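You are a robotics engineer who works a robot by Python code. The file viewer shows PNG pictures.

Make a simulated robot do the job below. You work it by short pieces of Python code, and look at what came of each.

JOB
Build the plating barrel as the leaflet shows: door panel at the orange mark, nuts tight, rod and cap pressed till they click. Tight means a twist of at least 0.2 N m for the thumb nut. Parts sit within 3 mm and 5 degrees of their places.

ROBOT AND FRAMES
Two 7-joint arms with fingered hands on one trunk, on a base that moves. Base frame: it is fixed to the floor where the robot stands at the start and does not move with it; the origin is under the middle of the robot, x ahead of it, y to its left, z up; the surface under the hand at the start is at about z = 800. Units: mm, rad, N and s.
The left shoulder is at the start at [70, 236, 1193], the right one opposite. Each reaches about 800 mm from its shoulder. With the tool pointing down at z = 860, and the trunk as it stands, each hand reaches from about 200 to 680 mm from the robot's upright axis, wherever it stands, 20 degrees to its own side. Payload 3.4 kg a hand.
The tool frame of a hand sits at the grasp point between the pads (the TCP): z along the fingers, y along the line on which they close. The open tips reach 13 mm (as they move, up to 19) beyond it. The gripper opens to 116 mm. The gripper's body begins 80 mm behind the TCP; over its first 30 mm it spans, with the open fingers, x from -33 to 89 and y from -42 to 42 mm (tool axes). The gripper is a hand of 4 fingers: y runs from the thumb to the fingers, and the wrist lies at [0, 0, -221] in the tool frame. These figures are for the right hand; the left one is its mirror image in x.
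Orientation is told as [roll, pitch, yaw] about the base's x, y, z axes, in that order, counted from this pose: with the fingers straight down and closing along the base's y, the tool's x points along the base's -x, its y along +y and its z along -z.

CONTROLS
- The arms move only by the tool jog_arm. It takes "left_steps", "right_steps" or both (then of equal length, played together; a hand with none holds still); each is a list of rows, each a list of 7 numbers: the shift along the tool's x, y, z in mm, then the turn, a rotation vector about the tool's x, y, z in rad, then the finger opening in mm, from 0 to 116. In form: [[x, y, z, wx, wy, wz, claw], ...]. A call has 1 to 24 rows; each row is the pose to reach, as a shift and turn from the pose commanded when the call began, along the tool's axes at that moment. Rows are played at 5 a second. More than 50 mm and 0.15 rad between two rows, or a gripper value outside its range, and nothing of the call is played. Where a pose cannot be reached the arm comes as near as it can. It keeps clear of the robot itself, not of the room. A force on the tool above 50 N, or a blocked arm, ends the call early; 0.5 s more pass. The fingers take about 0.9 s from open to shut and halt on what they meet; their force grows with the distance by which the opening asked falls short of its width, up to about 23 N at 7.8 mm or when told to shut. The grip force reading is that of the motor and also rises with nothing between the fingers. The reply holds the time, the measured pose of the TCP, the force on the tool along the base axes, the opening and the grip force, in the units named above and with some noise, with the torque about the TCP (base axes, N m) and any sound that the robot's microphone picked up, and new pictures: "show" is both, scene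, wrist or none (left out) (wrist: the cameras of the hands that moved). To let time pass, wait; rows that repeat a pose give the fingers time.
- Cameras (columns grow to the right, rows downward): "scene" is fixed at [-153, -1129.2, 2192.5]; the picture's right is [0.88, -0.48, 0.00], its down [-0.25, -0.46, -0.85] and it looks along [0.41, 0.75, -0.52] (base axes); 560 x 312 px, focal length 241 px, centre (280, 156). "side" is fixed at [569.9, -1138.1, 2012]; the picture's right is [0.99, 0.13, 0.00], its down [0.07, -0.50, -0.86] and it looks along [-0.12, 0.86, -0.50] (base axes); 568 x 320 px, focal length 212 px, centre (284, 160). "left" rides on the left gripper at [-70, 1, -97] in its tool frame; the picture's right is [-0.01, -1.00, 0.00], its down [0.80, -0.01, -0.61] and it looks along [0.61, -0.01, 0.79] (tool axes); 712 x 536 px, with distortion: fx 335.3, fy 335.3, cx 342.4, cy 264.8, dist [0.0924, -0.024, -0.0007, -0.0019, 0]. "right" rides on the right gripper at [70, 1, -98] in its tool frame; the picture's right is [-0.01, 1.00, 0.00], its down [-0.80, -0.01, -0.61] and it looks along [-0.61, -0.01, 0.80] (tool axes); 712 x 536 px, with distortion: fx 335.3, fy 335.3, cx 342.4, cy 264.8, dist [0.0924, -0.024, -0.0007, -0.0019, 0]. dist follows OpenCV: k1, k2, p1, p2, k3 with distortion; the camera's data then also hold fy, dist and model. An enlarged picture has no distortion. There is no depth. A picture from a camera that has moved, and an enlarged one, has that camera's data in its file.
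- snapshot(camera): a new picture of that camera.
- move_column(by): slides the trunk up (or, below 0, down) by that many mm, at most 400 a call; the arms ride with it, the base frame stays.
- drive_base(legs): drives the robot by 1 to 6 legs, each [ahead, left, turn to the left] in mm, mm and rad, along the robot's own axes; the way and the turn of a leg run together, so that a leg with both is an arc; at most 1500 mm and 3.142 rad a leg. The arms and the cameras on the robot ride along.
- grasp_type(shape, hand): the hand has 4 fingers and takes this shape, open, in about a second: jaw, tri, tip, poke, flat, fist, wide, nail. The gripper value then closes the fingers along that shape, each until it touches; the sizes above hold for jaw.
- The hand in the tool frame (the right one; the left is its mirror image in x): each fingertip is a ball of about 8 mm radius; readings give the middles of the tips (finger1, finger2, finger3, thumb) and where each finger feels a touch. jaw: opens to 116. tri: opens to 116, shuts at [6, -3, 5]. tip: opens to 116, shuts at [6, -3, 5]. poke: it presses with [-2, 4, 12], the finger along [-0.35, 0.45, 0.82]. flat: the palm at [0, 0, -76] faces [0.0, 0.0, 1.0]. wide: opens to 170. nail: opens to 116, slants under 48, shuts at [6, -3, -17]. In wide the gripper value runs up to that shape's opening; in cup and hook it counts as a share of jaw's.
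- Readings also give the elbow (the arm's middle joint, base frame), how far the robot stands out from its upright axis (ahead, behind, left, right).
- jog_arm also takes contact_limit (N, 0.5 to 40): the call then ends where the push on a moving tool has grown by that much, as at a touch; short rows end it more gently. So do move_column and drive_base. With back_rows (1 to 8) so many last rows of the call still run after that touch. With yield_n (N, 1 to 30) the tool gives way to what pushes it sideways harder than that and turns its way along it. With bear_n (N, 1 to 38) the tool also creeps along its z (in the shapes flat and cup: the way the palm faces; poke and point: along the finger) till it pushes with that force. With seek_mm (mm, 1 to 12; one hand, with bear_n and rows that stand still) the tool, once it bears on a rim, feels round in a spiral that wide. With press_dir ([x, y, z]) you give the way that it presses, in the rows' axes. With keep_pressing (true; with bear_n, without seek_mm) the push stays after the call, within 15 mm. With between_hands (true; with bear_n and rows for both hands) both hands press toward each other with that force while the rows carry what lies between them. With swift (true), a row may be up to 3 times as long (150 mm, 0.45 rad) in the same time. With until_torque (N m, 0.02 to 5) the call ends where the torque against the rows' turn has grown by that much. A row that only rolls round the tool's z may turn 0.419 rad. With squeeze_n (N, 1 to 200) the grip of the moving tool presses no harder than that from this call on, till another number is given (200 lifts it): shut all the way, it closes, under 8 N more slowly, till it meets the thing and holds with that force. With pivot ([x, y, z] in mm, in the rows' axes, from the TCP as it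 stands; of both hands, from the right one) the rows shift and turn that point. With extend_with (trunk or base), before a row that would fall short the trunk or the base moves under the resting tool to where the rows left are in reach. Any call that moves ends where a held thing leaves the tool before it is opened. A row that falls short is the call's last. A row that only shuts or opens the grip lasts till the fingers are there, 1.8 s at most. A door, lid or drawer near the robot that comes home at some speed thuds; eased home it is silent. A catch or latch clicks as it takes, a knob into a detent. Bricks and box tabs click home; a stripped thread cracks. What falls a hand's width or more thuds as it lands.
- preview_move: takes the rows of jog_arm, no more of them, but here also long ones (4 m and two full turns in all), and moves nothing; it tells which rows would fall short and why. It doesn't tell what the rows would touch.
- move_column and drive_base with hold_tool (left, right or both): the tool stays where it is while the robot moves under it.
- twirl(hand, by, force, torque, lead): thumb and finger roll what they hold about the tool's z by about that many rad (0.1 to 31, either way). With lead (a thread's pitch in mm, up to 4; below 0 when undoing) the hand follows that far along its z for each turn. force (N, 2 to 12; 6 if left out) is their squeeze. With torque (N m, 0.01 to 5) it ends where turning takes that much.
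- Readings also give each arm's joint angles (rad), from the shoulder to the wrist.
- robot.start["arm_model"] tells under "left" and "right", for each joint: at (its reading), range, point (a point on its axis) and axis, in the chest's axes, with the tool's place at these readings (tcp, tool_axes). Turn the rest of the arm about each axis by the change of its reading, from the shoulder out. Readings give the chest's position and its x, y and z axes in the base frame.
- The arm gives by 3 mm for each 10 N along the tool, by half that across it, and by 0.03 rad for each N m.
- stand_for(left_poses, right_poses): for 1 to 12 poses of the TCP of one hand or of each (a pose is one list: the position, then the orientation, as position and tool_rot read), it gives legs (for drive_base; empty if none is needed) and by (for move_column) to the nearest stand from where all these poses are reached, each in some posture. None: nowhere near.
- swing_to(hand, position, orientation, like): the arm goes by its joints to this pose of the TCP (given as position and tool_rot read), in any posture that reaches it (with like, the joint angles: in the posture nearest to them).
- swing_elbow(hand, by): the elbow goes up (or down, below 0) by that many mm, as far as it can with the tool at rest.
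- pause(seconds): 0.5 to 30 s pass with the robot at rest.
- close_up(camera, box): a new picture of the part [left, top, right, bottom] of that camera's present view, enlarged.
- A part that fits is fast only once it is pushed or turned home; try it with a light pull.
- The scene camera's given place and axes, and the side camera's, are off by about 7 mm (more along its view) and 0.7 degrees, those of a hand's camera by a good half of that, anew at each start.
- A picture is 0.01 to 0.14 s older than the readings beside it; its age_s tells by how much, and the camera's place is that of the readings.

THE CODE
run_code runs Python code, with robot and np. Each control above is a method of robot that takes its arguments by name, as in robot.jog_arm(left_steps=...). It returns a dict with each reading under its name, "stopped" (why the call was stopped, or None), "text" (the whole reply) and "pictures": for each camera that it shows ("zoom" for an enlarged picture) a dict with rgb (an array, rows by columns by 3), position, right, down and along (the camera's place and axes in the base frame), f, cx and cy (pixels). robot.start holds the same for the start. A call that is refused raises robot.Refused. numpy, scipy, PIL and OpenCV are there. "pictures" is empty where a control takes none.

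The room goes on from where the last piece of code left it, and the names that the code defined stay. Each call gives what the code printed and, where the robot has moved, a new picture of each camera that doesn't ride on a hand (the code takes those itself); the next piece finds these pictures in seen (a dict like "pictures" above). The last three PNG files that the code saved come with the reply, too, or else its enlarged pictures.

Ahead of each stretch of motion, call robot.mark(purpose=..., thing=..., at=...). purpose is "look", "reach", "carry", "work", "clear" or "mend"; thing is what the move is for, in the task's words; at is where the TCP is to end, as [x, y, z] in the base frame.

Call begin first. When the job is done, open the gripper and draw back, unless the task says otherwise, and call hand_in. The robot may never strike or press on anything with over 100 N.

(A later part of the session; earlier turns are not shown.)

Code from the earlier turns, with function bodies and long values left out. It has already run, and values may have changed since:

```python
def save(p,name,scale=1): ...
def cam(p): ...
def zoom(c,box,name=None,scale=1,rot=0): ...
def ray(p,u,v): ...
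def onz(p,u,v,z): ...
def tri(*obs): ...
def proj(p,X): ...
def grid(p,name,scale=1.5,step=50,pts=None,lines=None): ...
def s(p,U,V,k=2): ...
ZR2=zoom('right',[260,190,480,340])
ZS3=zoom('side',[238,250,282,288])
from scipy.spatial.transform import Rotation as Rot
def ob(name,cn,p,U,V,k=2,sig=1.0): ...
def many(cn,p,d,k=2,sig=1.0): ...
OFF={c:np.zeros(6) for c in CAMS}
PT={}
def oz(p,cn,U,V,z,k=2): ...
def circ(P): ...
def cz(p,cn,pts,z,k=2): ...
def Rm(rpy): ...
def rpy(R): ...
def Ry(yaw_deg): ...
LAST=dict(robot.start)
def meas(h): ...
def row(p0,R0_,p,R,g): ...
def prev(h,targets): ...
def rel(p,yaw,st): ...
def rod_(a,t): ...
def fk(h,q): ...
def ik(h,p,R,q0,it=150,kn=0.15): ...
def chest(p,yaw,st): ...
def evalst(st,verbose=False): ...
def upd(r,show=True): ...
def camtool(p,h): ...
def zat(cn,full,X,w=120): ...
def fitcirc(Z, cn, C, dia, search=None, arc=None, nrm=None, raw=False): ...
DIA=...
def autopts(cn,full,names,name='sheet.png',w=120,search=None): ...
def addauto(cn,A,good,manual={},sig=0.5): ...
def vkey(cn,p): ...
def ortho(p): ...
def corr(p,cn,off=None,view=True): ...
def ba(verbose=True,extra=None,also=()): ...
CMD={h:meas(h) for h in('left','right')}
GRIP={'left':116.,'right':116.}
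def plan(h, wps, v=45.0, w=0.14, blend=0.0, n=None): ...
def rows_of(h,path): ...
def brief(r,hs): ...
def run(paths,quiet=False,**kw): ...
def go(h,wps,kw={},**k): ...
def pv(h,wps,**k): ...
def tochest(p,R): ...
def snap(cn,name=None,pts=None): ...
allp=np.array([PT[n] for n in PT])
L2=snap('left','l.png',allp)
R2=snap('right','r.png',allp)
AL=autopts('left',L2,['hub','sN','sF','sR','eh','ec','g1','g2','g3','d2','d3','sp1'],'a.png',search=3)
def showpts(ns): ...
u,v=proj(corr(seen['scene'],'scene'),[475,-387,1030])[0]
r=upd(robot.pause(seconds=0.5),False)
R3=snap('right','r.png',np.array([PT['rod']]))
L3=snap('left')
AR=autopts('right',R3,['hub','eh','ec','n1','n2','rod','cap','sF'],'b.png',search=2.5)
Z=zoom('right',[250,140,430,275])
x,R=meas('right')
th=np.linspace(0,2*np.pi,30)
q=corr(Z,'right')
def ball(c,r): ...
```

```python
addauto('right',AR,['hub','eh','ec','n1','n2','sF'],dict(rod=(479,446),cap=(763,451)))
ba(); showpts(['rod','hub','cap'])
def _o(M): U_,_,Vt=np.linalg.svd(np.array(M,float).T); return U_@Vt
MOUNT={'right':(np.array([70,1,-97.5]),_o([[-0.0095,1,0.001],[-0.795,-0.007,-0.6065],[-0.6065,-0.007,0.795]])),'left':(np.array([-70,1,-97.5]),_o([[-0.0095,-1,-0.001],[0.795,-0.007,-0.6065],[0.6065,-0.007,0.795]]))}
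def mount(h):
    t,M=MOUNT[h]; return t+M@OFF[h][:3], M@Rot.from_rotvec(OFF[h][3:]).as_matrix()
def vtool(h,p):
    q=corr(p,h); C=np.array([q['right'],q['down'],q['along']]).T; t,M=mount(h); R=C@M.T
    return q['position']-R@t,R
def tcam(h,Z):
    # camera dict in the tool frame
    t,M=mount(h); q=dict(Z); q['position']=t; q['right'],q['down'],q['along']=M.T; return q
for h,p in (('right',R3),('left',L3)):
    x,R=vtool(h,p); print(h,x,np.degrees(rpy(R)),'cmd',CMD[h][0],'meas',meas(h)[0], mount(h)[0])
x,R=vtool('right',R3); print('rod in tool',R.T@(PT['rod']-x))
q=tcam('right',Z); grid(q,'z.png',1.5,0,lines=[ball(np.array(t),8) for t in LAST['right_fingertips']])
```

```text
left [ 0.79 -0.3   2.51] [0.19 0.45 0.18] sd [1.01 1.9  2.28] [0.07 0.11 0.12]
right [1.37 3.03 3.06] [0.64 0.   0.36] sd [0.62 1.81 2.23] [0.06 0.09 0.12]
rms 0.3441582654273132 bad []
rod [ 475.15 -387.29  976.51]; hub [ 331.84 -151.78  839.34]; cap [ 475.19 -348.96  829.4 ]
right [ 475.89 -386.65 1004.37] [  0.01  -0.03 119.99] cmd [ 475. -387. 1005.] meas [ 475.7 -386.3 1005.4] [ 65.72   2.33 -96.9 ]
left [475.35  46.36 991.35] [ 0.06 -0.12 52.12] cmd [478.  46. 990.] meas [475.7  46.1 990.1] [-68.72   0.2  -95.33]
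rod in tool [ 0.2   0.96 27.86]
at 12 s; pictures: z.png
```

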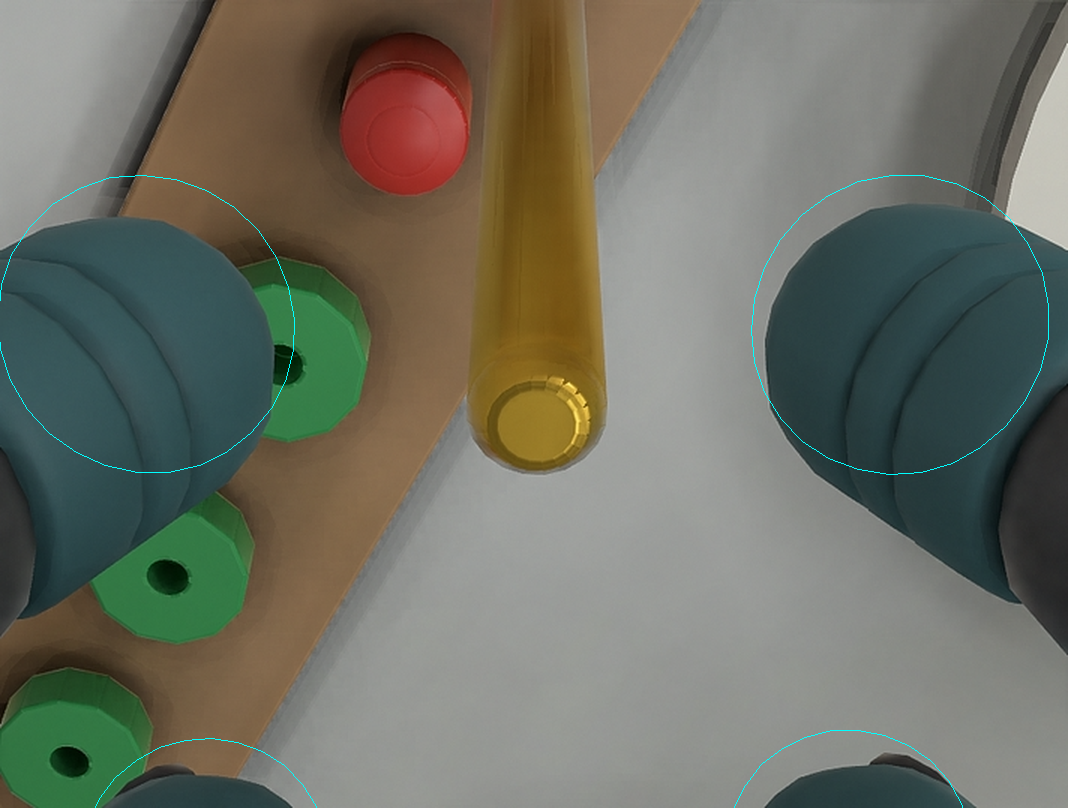

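```python
CMD['right']=vtool('right',R3); CMD['left']=vtool('left',L3)
def tcp_for(X,R,t): return np.array(X,float)-R@np.array(t,float)
Rr=Ry(120); g=tcp_for(PT['rod']-[0,0,13],Rr,[18.3,0,5]); print(g)
robot.mark(purpose='reach',thing='rod',at=g.tolist())
r=go('right',[(g+[0,0,18],Rr,24,25),(g,Rr,22,12)],kw=dict(),blend=0.3)
R4=snap('right'); Z=zoom('right',[250,140,430,275]); q=tcam('right',Z); grid(q,'z.png',1.5,0,lines=[ball(np.array(t),8) for t in LAST['right_fingertips']],pts=[[18.3,0,-8]]); print(r['right_fingertips'])
```

```text
[ 466.   -371.44  968.51]
right p [465.0, -370.7, 967.7] rot [0.11, 0.0, 120.09] F [0.1, 0.2, -1.0] T [-0.01, -0.03, 0.03] w 21.2 gf 0.0 q [1.564, 1.059, -1.726, 2.094, -1.658, 1.431, 0.517]
  > right joints allow a turn about the tool's z of: [2.443, -3.491]
[[18.7, 19.3, 4.5], [-19.4, 18.5, 5.0], [-18.9, -18.7, 4.3], [19.5, -18.0, 4.7]]
at 14 s; pictures: scene, side, z.png
```

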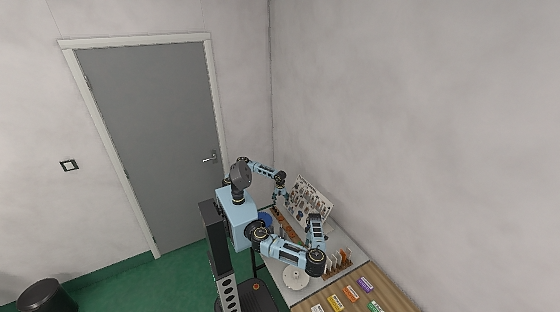

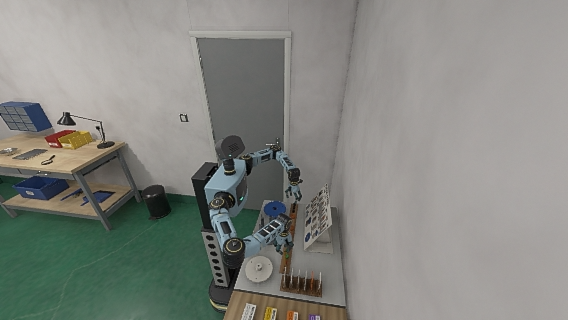

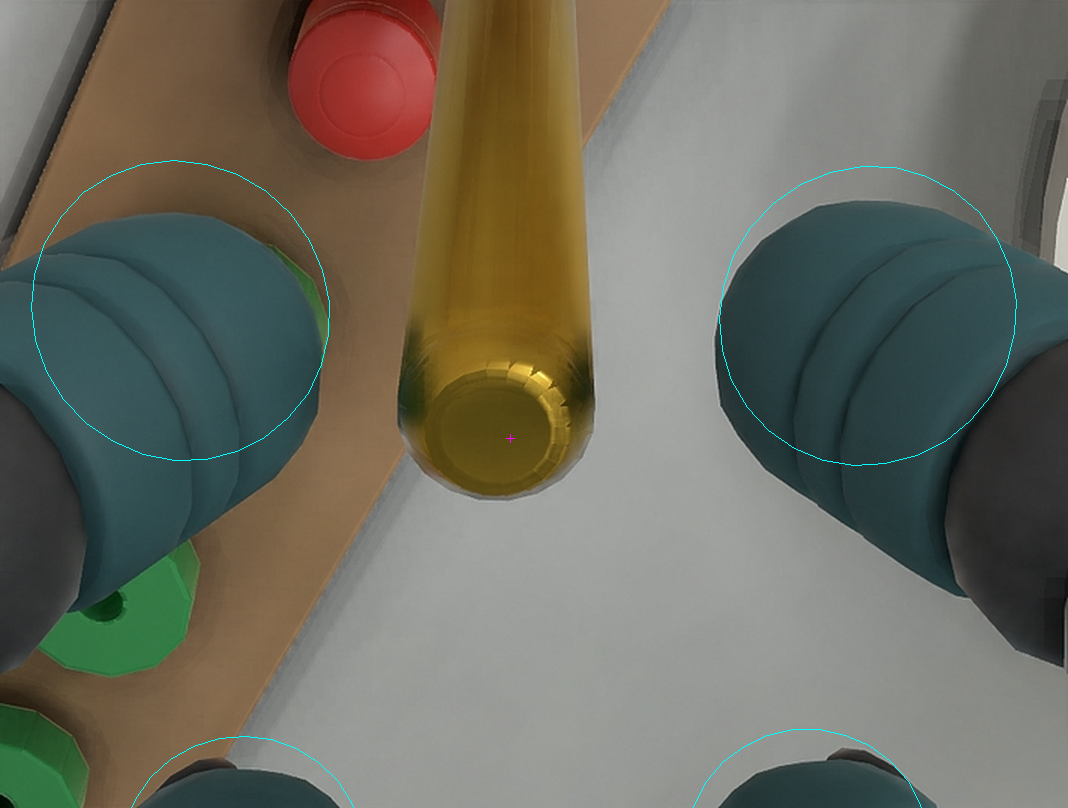

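```python
def tshift(h,d): p,R=CMD[h]; return p+R@np.array(d,float)
p=tshift('right',[0.9,-1.0,0])
r=run({'right':[(p,Rr,18),(p,Rr,0)]}); print(r['right_fingertips'])
Z=zoom('right',[250,100,430,275]); q=tcam('right',Z); grid(q,'z.png',1.5,0,lines=[ball(np.array(t),8) for t in LAST['right_fingertips']],pts=[[18.3,0,-8]])
def look(cn,X,w=60,name='z0.png'):
    u,v=proj(corr(robot.start['pictures'][cn],cn),X)[0]; return zoom(cn,[u-w/2,v-w*.28,u+w/2,v+w*.28],name,2)
look('side',[475,-387,980],60,'z0.png');look('scene',[475,-387,980],60,'z1.png');
```

```text
right p [466.5, -371.7, 967.8] rot [0.11, 0.0, 120.09] F [-0.1, 0.3, 0.2] T [0.0, -0.01, 0.03] w 3.7 gf 22.6 q [1.564, 1.056, -1.726, 2.089, -1.656, 1.431, 0.515]
  > right_touch: [[19.1, 5.6, 3.5], -, -, [18.6, -5.3, 3.9]]
  > right joints allow a turn about the tool's z of: [2.443, -3.491]
[[19.4, 9.7, 4.0], [-18.4, 5.1, 2.7], [-18.9, -4.8, 2.8], [18.9, -10.2, 4.6]]
at 15 s; pictures: scene, side, z.png, z0.png, z1.png
```

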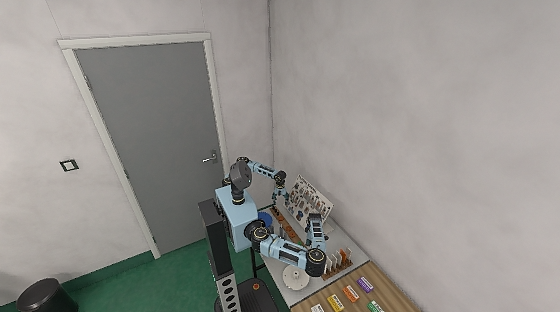

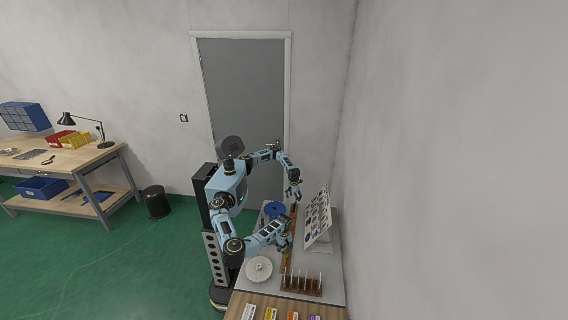

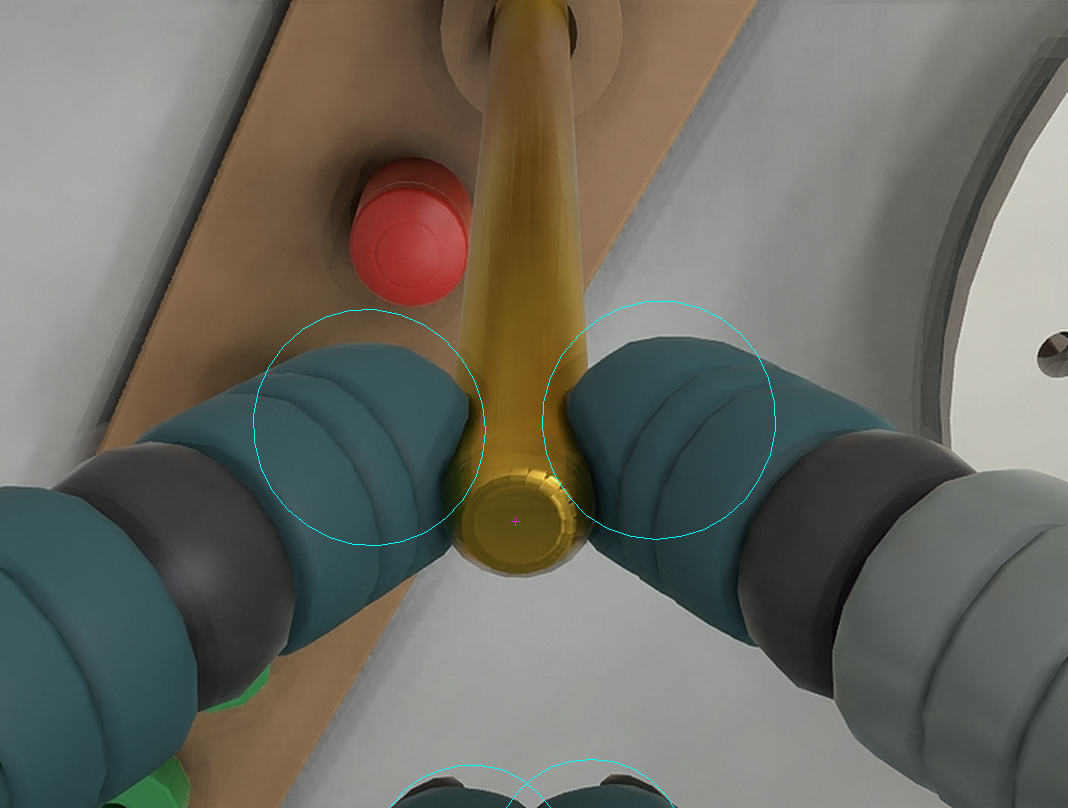

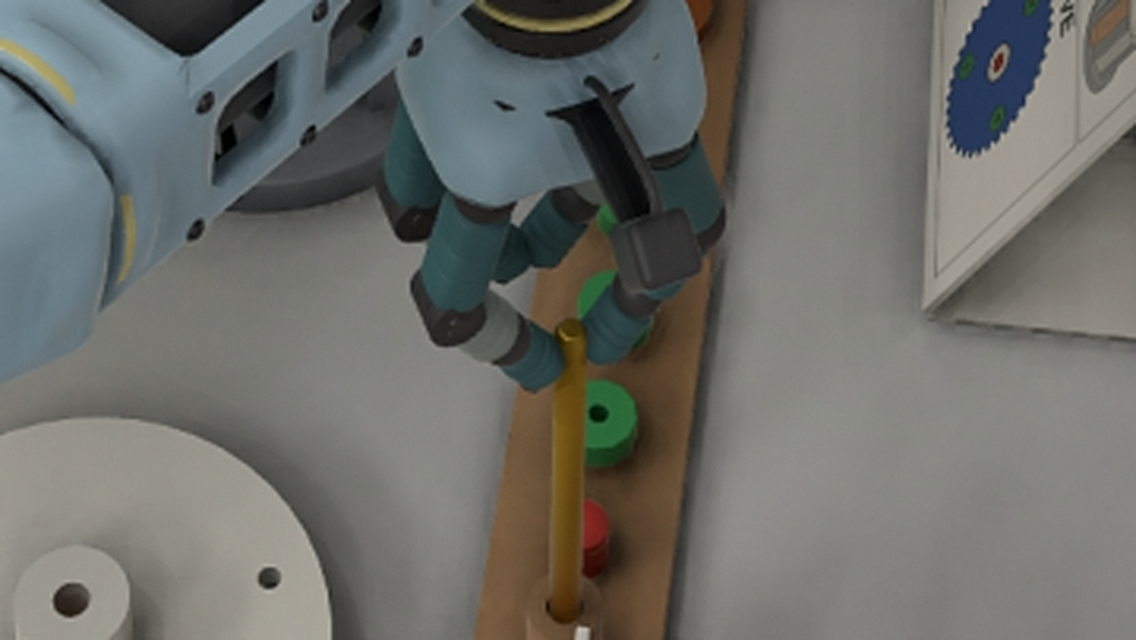

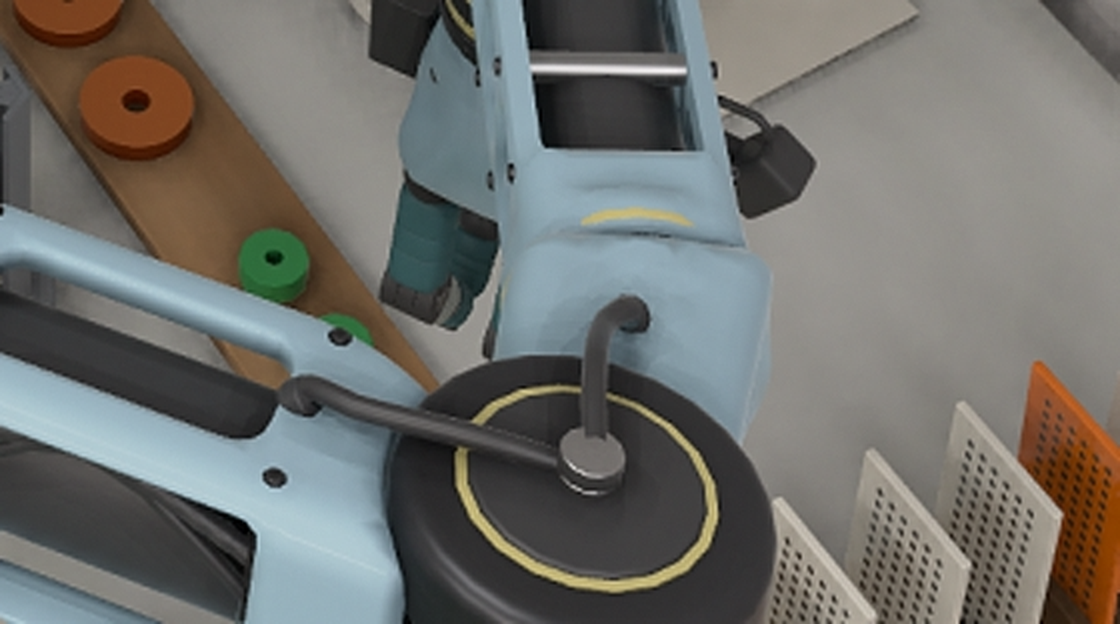

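```python
p0=CMD['right'][0].copy()
t=tcp_for([PT['hub'][0],PT['hub'][1],0],Rr,[18.3,0,0]); t[2]=p0[2]+50
robot.mark(purpose='carry',thing='rod',at=t.tolist())
r=go('right',[(p0+[0,0,36],Rr,0,15),(p0+[-8,13,52],Rr,0,22),(t+[14,-24,2],Rr,0,35),(t,Rr,0,14)],blend=0.5); print(r['right_fingertips'])
R5=snap('right','r.png',np.array([PT['hub']])); L5=snap('left')
ZA=zat('right',R5,PT['hub']+[0,0,10],110); grid(corr(ZA,'right'),'a.png',1.5,0,pts=[PT['hub']])
ZB=zat('left',L5,PT['hub']+[0,0,15],100); grid(corr(ZB,'left'),'b.png',1.5,0,pts=[PT['hub']])
```

```text
right p [321.8, -137.5, 1019.5] rot [0.11, 0.0, 120.09] F [-0.6, 0.1, -1.1] T [0.0, 0.0, 0.01] w 4.0 gf 22.8 q [1.632, 0.246, -1.621, 2.185, -1.546, 1.508, 1.41]
  > right_touch: [[18.6, 5.1, 3.3], -, -, [17.4, -5.4, 4.9]]
  > right joints allow a turn about the tool's z of: [1.571, -4.363]
[[19.4, 9.7, 4.0], [-18.4, 5.1, 2.7], [-18.9, -4.8, 2.8], [18.4, -9.3, 3.4]]
at 19 s; pictures: scene, side, r.png, a.png, b.png
```

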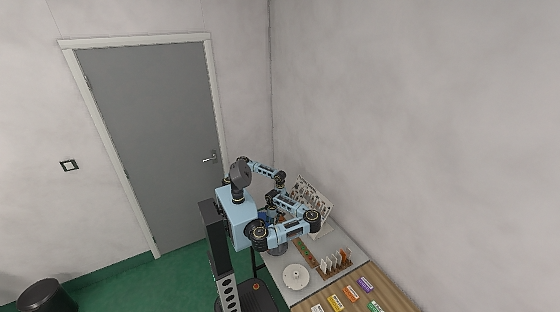

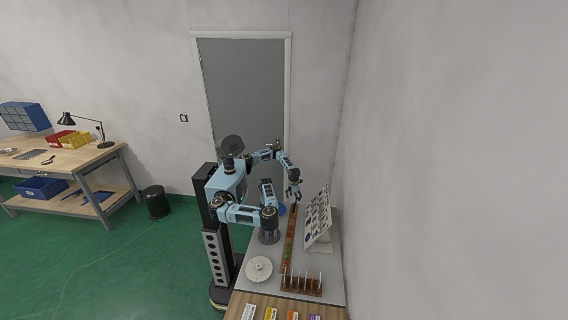

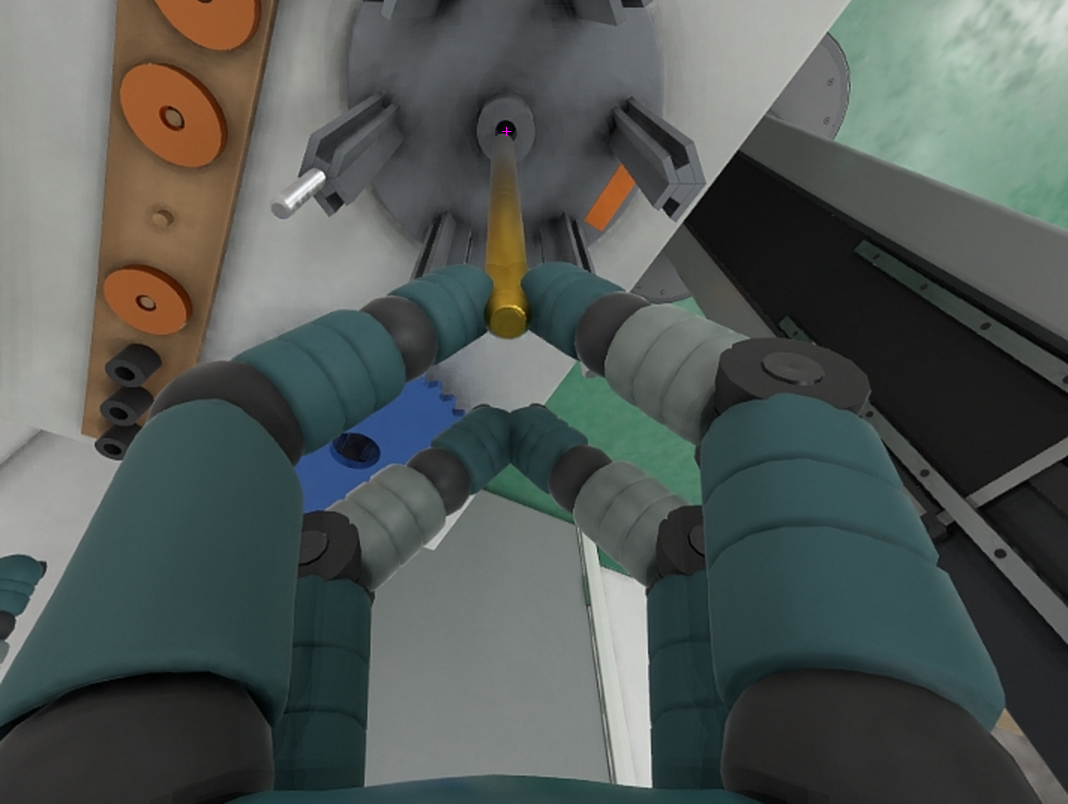

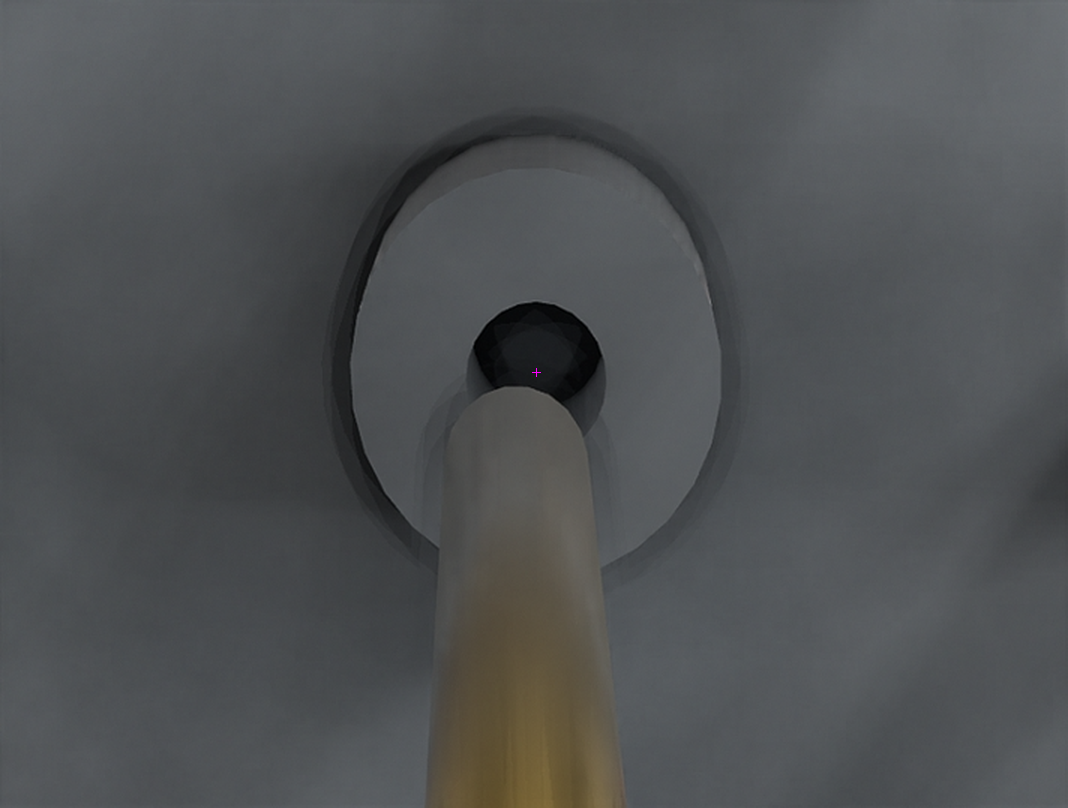

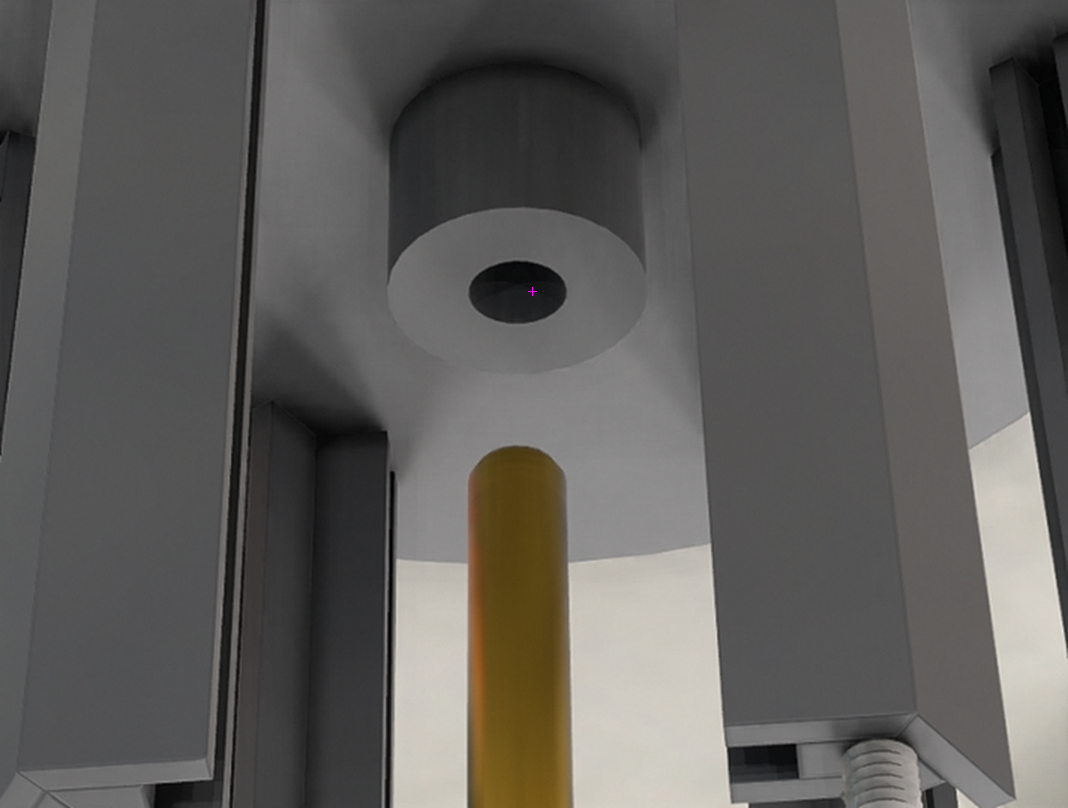

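```python
def px(U,V,k=1.5): return (U+.5)/k-.5,(V+.5)/k-.5
def anchored(Z,cn,X,uv):
    q=corr(Z,cn); o,d=ray(q,*uv); e=(X-o)-d*((X-o)@d); q=dict(q); q['position']=q['position']+e; return q
qa=anchored(ZA,'right',PT['hub'],px(536.5,374)); qb=anchored(ZB,'left',PT['hub'],px(517.5,292))
X,e=tri((qa,*px(515,458)),(qb,*px(517.5,482))); print(X,e,X-PT['hub'])
x,R=vtool('right',R5); print(x,'foot in tool',R.T@(X-x))
```

```text
[ 332.52 -150.2   864.45] [0.04, 0.04] [ 0.68  1.58 25.11]
[ 321.15 -134.84 1018.91] foot in tool [ 19.02  -2.62 154.45]
at 19 s; pictures: none, as the robot has not moved
```

```python
CMD['right']=(vtool('right',R5)[0],Rr)
p=CMD['right'][0]-[0.68,1.58,0]; sh=Rr@np.array([0.7,-2.3,0])
robot.mark(purpose='carry',thing='rod',at=(p+sh-[0,0,44]).tolist())
r=run({'right':[(p-[0,0,5],Rr,0)]+[(p-[0,0,z],Rr,0) for z in (10,15,20,24,28)]+[(p+sh*min(1,(z-28)/10)-[0,0,z],Rr,0) for z in (32,36,39,42,45,48)]},contact_limit=4)
L5=snap('left');ZB=zat('left',L5,PT['hub']+[0,0,15],100); grid(corr(ZB,'left'),'b.png',1.5,0,pts=[PT['hub']]); print(p)
```

```text
right p [324.5, -137.1, 977.5] rot [0.23, 0.0, 120.09] F [-0.9, 0.7, -2.0] T [0.06, 0.05, -0.01] w 4.0 gf 22.9 q [1.566, 0.244, -1.724, 2.164, -1.663, 1.445, 1.401]
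  > right_touch: [[18.9, 5.3, 3.9], -, -, [17.4, -4.1, 4.0]]
  > right joints allow a turn about the tool's z of: [1.571, -4.363]
  > heard: snap
  > stopped in row 12 (right hand): the force on the tool changed by as much as was asked; the commanded pose now lies on the row's line, as far along as the tool got
STOPPED stopped in row 12 (right hand): the force on the tool changed by as much as was asked; the commanded pose now lies on the row's line, as far along as the tool got
[ 320.47 -136.42 1018.91]
at 22 s; pictures: scene, side, b.png
```

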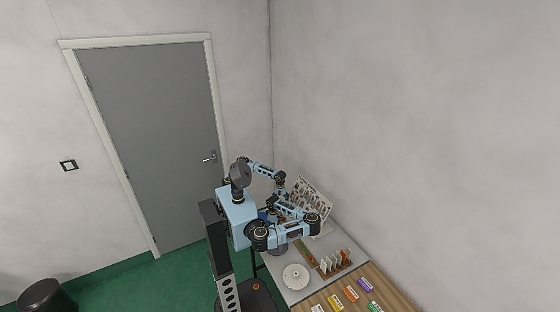

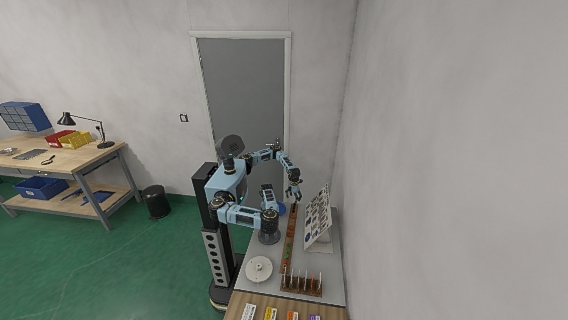

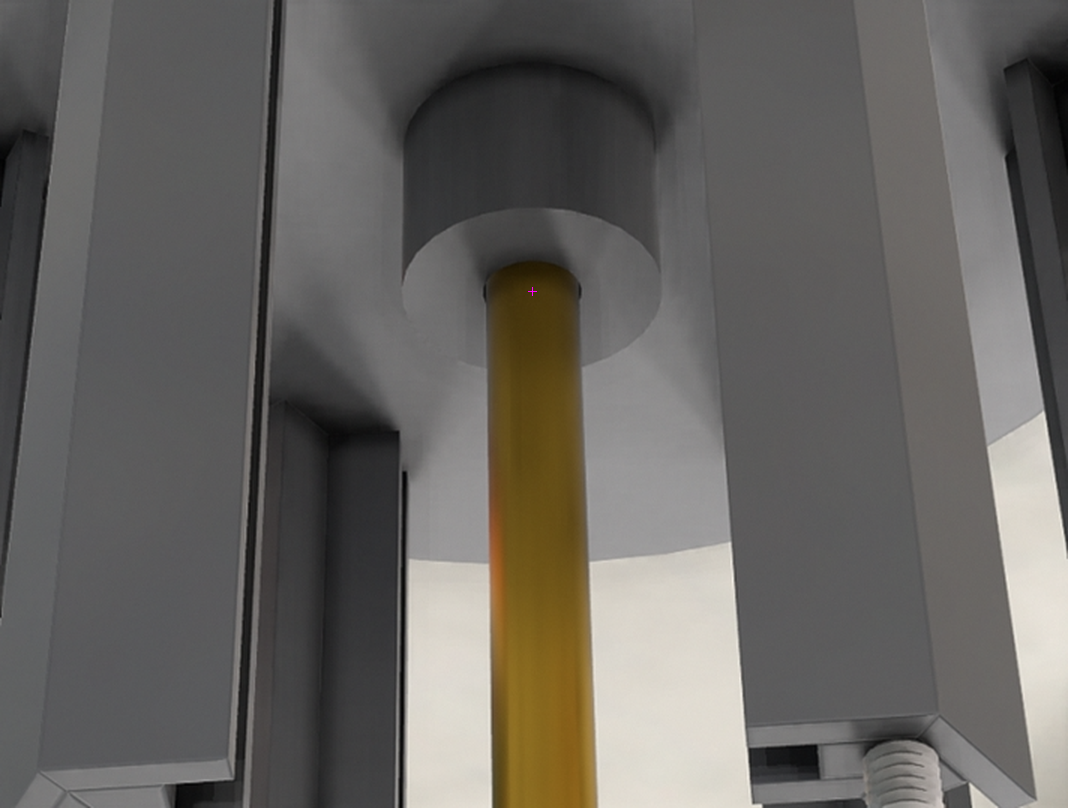

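```python
p=CMD['right'][0].copy(); Rr=CMD['right'][1]
robot.mark(purpose='work',thing='rod',at=(p-[0,0,2]).tolist())
r=run({'right':[(p-[0,0,z],Rr,0) for z in (1,2,3,4,5,6,7)]},contact_limit=12)
p=CMD['right'][0].copy()
r=run({'right':[(p+[0,0,z],Rr,0) for z in (2,3.5,4.5,4.5,4.5)]})
Z=zoom('right',[250,100,430,275]); q=tcam('right',Z); grid(q,'z.png',1.5,0,pts=[[18.3,0,-8]])
```

```text
right p [324.1, -137.2, 975.2] rot [0.06, 0.34, 120.21] F [-0.1, 1.9, 1.9] T [-0.04, -0.01, 0.0] w 4.8 gf 22.9 q [1.567, 0.239, -1.728, 2.166, -1.667, 1.45, 1.407]
  > right_touch: [[19.1, 4.9, 3.5], -, -, [17.9, -4.7, 4.1]]
  > right joints allow a turn about the tool's z of: [1.571, -4.363]
  > stopped in row 7 (right hand): the force on the tool changed by as much as was asked; the commanded pose now lies on the row's line, as far along as the tool got
STOPPED stopped in row 7 (right hand): the force on the tool changed by as much as was asked; the commanded pose now lies on the row's line, as far along as the tool got
right p [322.9, -137.9, 978.1] rot [0.0, -0.52, 120.15] F [-0.2, 0.7, -7.6] T [0.13, 0.1, -0.03] w 4.7 gf 22.9 q [1.566, 0.253, -1.719, 2.176, -1.662, 1.442, 1.401]
  > left_mean force: [0.17, 0.27, 0.34]
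  > right_mean force: [-0.31, -0.08, -7.55]
  > right_touch: [[18.2, 5.2, 4.5], -, -, [18.1, -5.3, 4.4]]
  > right joints allow a turn about the tool's z of: [1.571, -4.363]
at 25 s; pictures: scene, side, z.png
```

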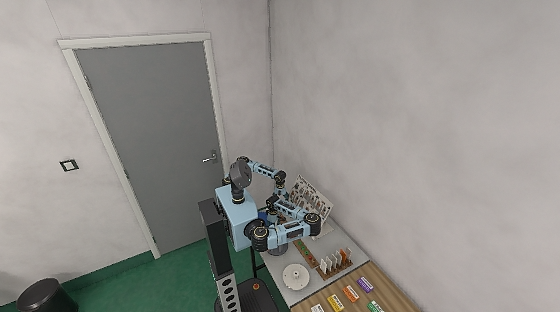

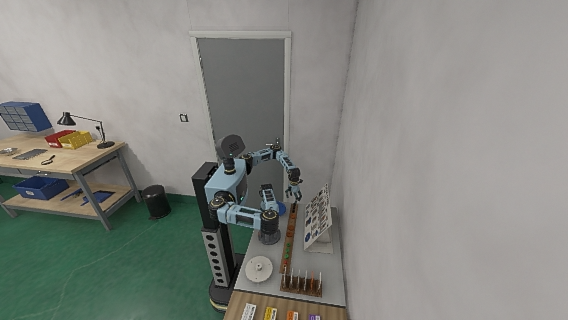

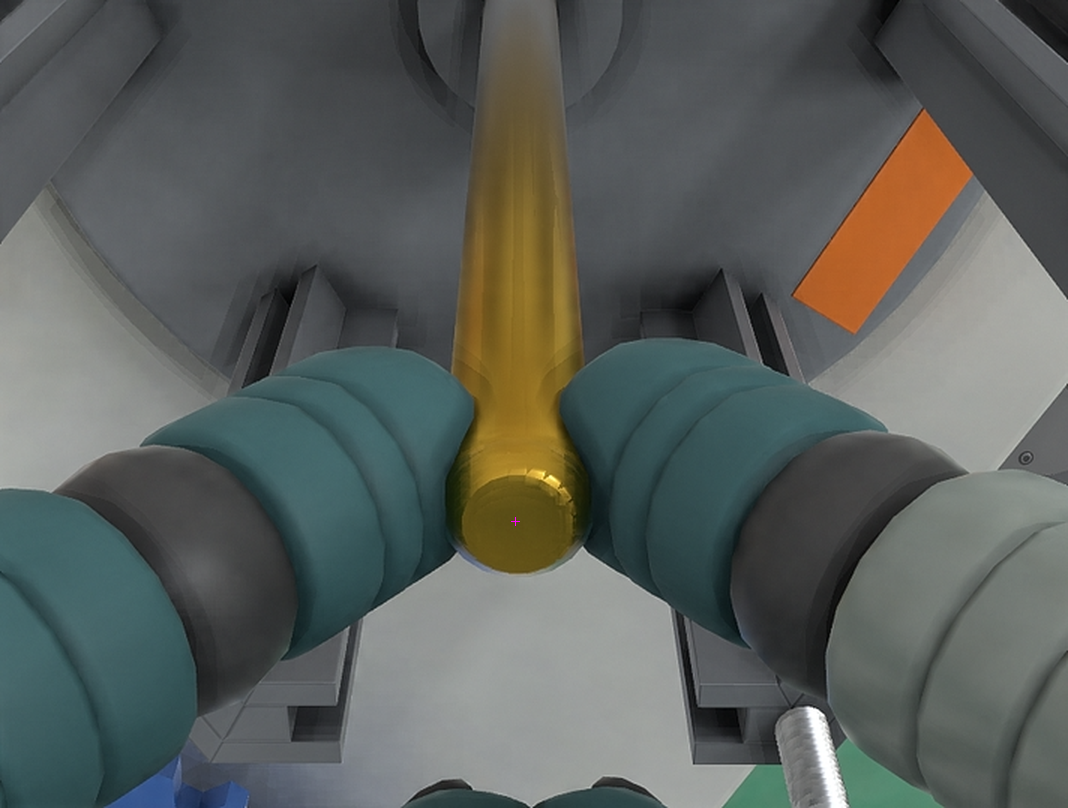

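```python
p=CMD['right'][0].copy()
W_R=np.array([476,-440,1060.])
robot.mark(purpose='clear',thing='rod',at=W_R.tolist())
path=[(p-[0,0,2.5],Rr,10),(p-[0,0,2.5],Rr,26)]; 
c0=CMD['right']; CMD['right']=(p-[0,0,2.5],Rr); GRIP['right']=26
path+=plan('right',[(p+[0,0,28],Rr,30,15),(W_R,Ry(116),34,45)],blend=0.7); CMD['right']=c0
r=run({'right':path})
R6=snap('right','r.png',allp); L6=snap('left')
PT['rodtop']=np.array([PT['hub'][0],PT['hub'][1],985.]); DIA['rodtop']=6.0
AR=autopts('right',R6,['hub','eh','ea','eb','n1','n2','d1','rodtop','sF','sR','p1a','p2a'],'b.png',search=2.5)
AL=autopts('left',L6,['hub','rodtop','sF','sR','g1','g2','d2','d3'],'a.png',search=3)
```

```text
right p [476.5, -440.8, 1058.2] rot [0.06, -0.23, 115.68] F [-0.2, 0.4, 0.3] T [0.02, -0.03, 0.03] w 33.1 gf 0.0 q [1.681, 1.237, -1.585, 2.042, -1.496, 1.632, 0.356]
  > right joints allow a turn about the tool's z of: [2.618, -3.316]
hub shift [ 0.66 -3.07] dia 10.63 res 0.14
eh shift [-1.7  -2.88] dia 12.27 res 0.33
ea shift [ 2.27 -0.96] dia 8.51 res 0.36
eb shift [-2.6  -2.52] dia 7.57 res 0.33
n1 shift [-2.34  2.44] dia 7.50 res 0.30
n2 shift [-1.05 -0.91] dia 6.62 res 0.04
d1 shift [1.38 2.55] dia 10.74 res 0.31
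rodtop shift [1.29 1.2 ] dia 6.30 res 0.32
sF shift [ 0.96 -4.05] dia 3.76 res 0.05
sR shift [-1.31 -0.86] dia 3.68 res 0.23
hub shift [ 1.92 -1.45] dia 10.64 res 0.11
rodtop shift [ 2.24 -1.03] dia 6.39 res 0.14
sF shift [ 1.97 -1.89] dia 4.05 res 0.03
sR shift [ 2.1  -1.35] dia 4.09 res 0.06
g1 shift [0.5  0.13] dia 7.53 res 0.01
g2 shift [0.41 0.06] dia 7.48 res 0.01
d2 shift [ 0.51 -0.04] dia 11.05 res 0.01
d3 shift [ 0.57 -0.02] dia 11.11 res 0.01
at 30 s; pictures: scene, side, r.png, b.png, a.png
```

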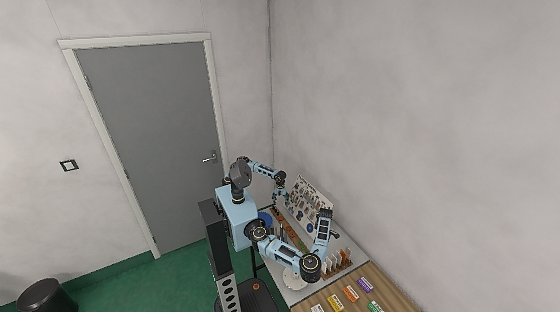

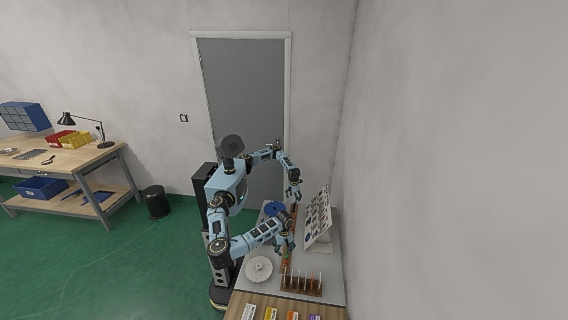

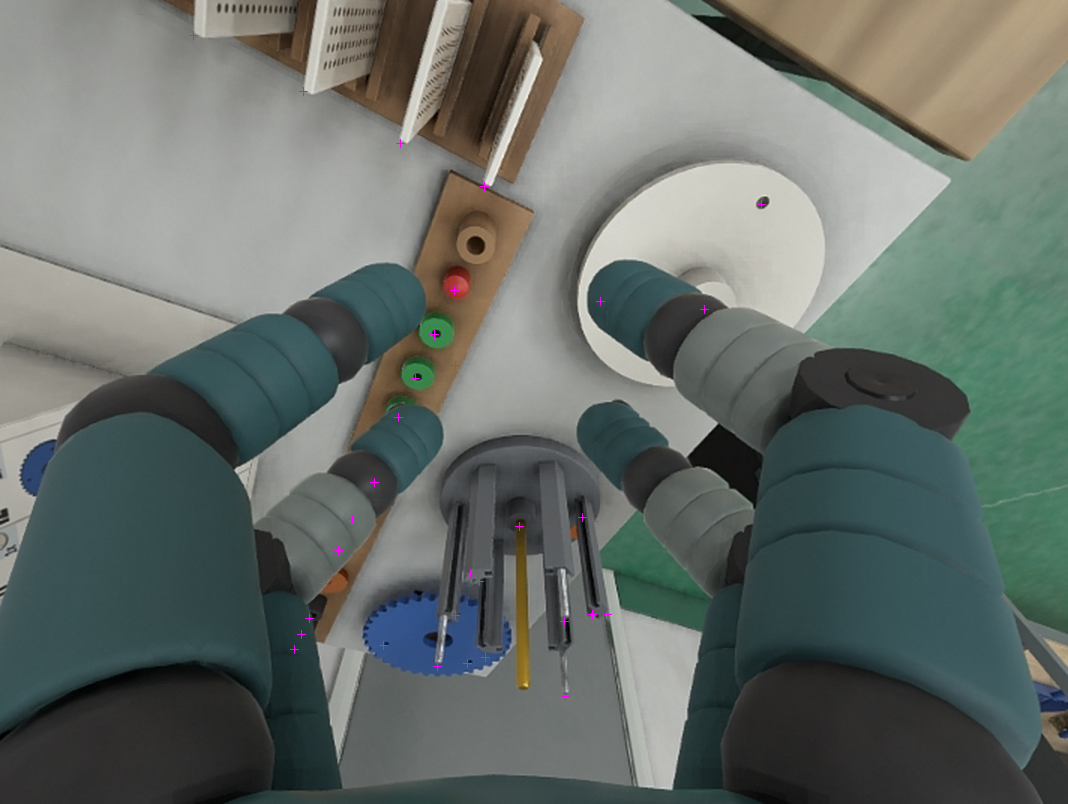

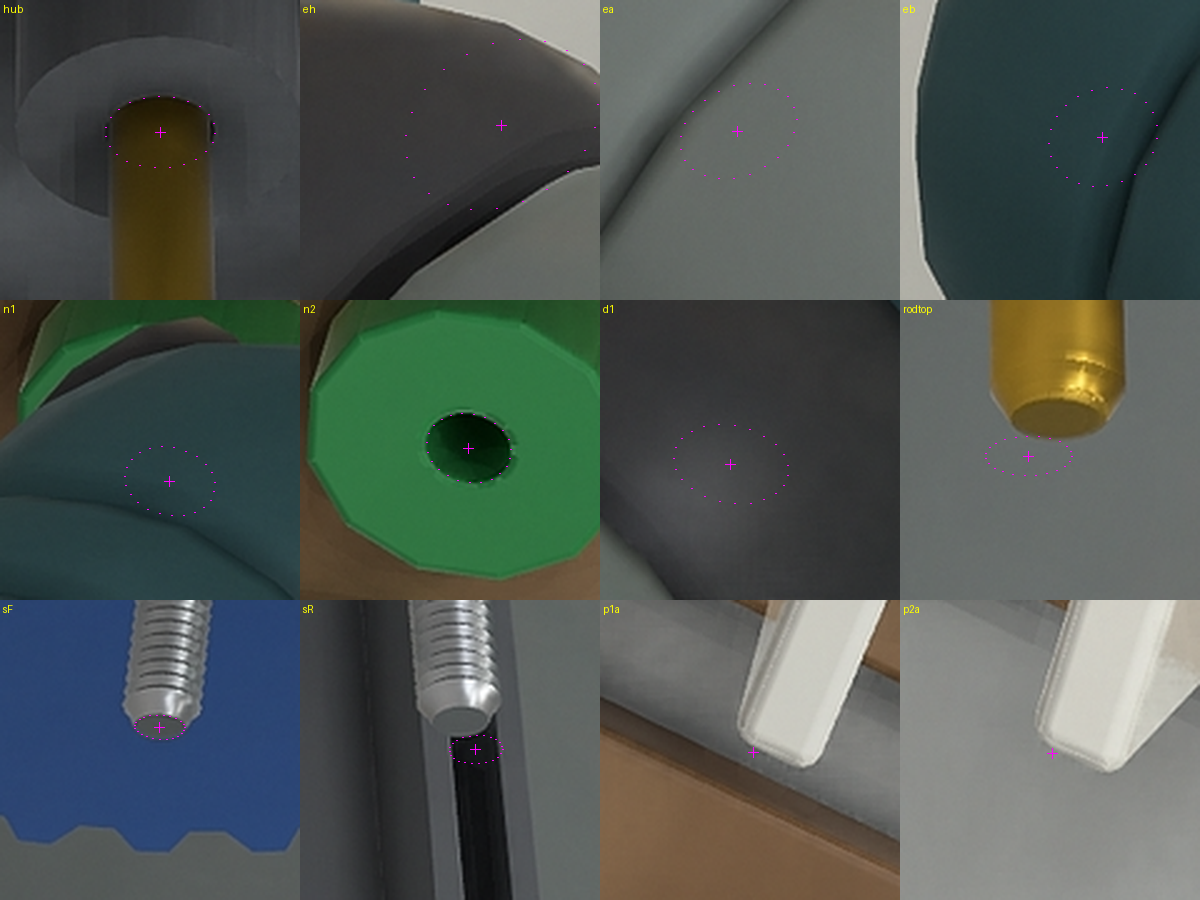

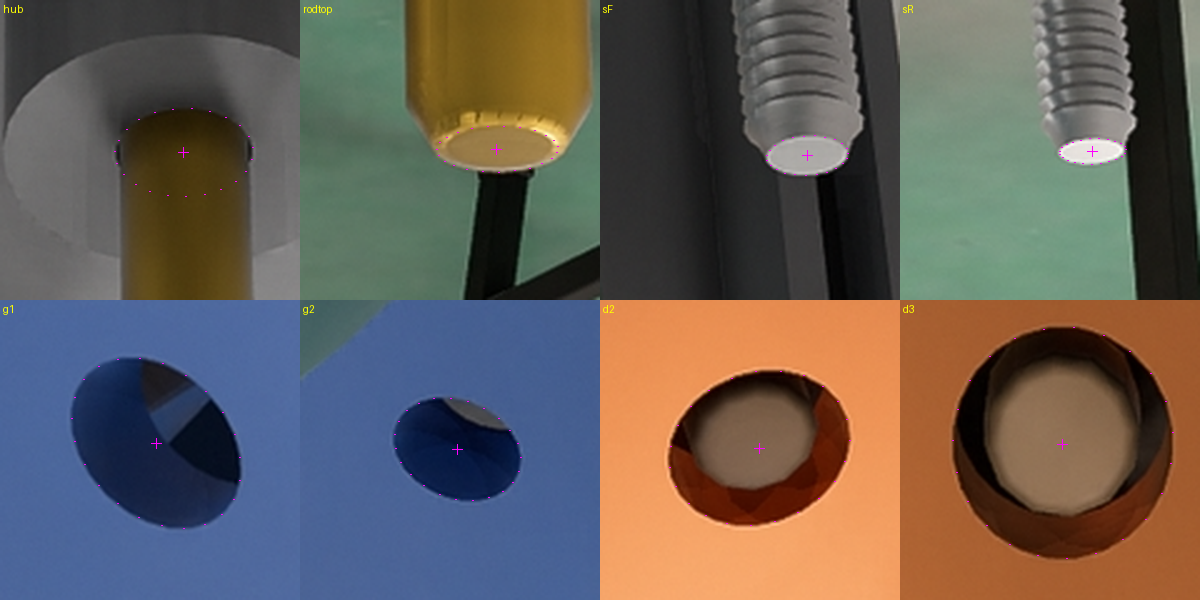

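```python
def ren(A,sfx,names): 
    for n in names:
        if n in A: A[n+sfx]=A[n]
ren(AR,'_1',['hub','sF','sR']);ren(AL,'_1',['hub','sF','sR'])
addauto('right',AR,['hub_1','sF_1','n2'],dict(rodtop=(1059,418),sR_1=(459,722),p1a=(772,757),p2a=(1079,759)))
addauto('left',AL,['hub_1','sF_1','sR_1','g1','g2','d2','d3','rodtop'])
A2=autopts('right',R6,['ec','n3','g1','g3'],'b.png',search=4)
addauto('right',A2,['ec','n3'])
many('right',ZR2,dict(bc1=(28,155),bc2=(68,417)),sig=2); many('right',R2,dict(bc2=(485,74),bc1=(572,132)),k=1.5,sig=1); many('right',R3,dict(bc2=(483,87),bc1=(582,153)),k=1.5,sig=1)
many('side',ZS3,dict(bc1=(892,378),bc2=(1060,398)),sig=2)
ba(); showpts(['hub_1','sF_1','sR_1','rodtop','bc1','bc2','d3','sp1','p1a'])
Z=zat('left',L6,PT['d2']+[0,0,0],140); th=np.linspace(0,2*np.pi,60); cc=np.c_[np.cos(th),np.sin(th),0*th]
grid(corr(Z,'left'),'a.png',1.5,0,lines=[PT['d2']+22.3*cc,PT['d2']+22.3*cc-[0,0,8]])
```

```text
ec shift [-0.16 -0.42] dia 7.52 res 0.01
n3 shift [-0.94 -0.74] dia 6.66 res 0.05
g1 shift [-1.54 -2.95] dia 7.29 res 0.07
g3 shift [-1.16 -2.94] dia 7.31 res 0.07
left [ 0.74 -0.42  2.64] [0.19 0.43 0.2 ] sd [0.95 1.88 2.26] [0.06 0.1  0.11]
right [1.36 2.9  2.86] [ 0.63 -0.03  0.4 ] sd [0.58 1.79 2.22] [0.05 0.08 0.11]
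rms 0.3351181238742527 bad []
hub_1 [ 333.16 -153.17  838.99]; sF_1 [ 389.36 -123.25  965.18]; sR_1 [ 331.52 -216.69  965.13]; rodtop [ 333.18 -153.29  984.44]; bc1 [ 445.98 -411.89  808.87]; bc2 [ 504.58 -412.16  811.18]; d3 [477.9   46.14 819.  ]; sp1 [478.26  97.23 831.09]; p1a [ 487.57 -442.42  918.25]
at 30 s; pictures: b.png, a.png
```

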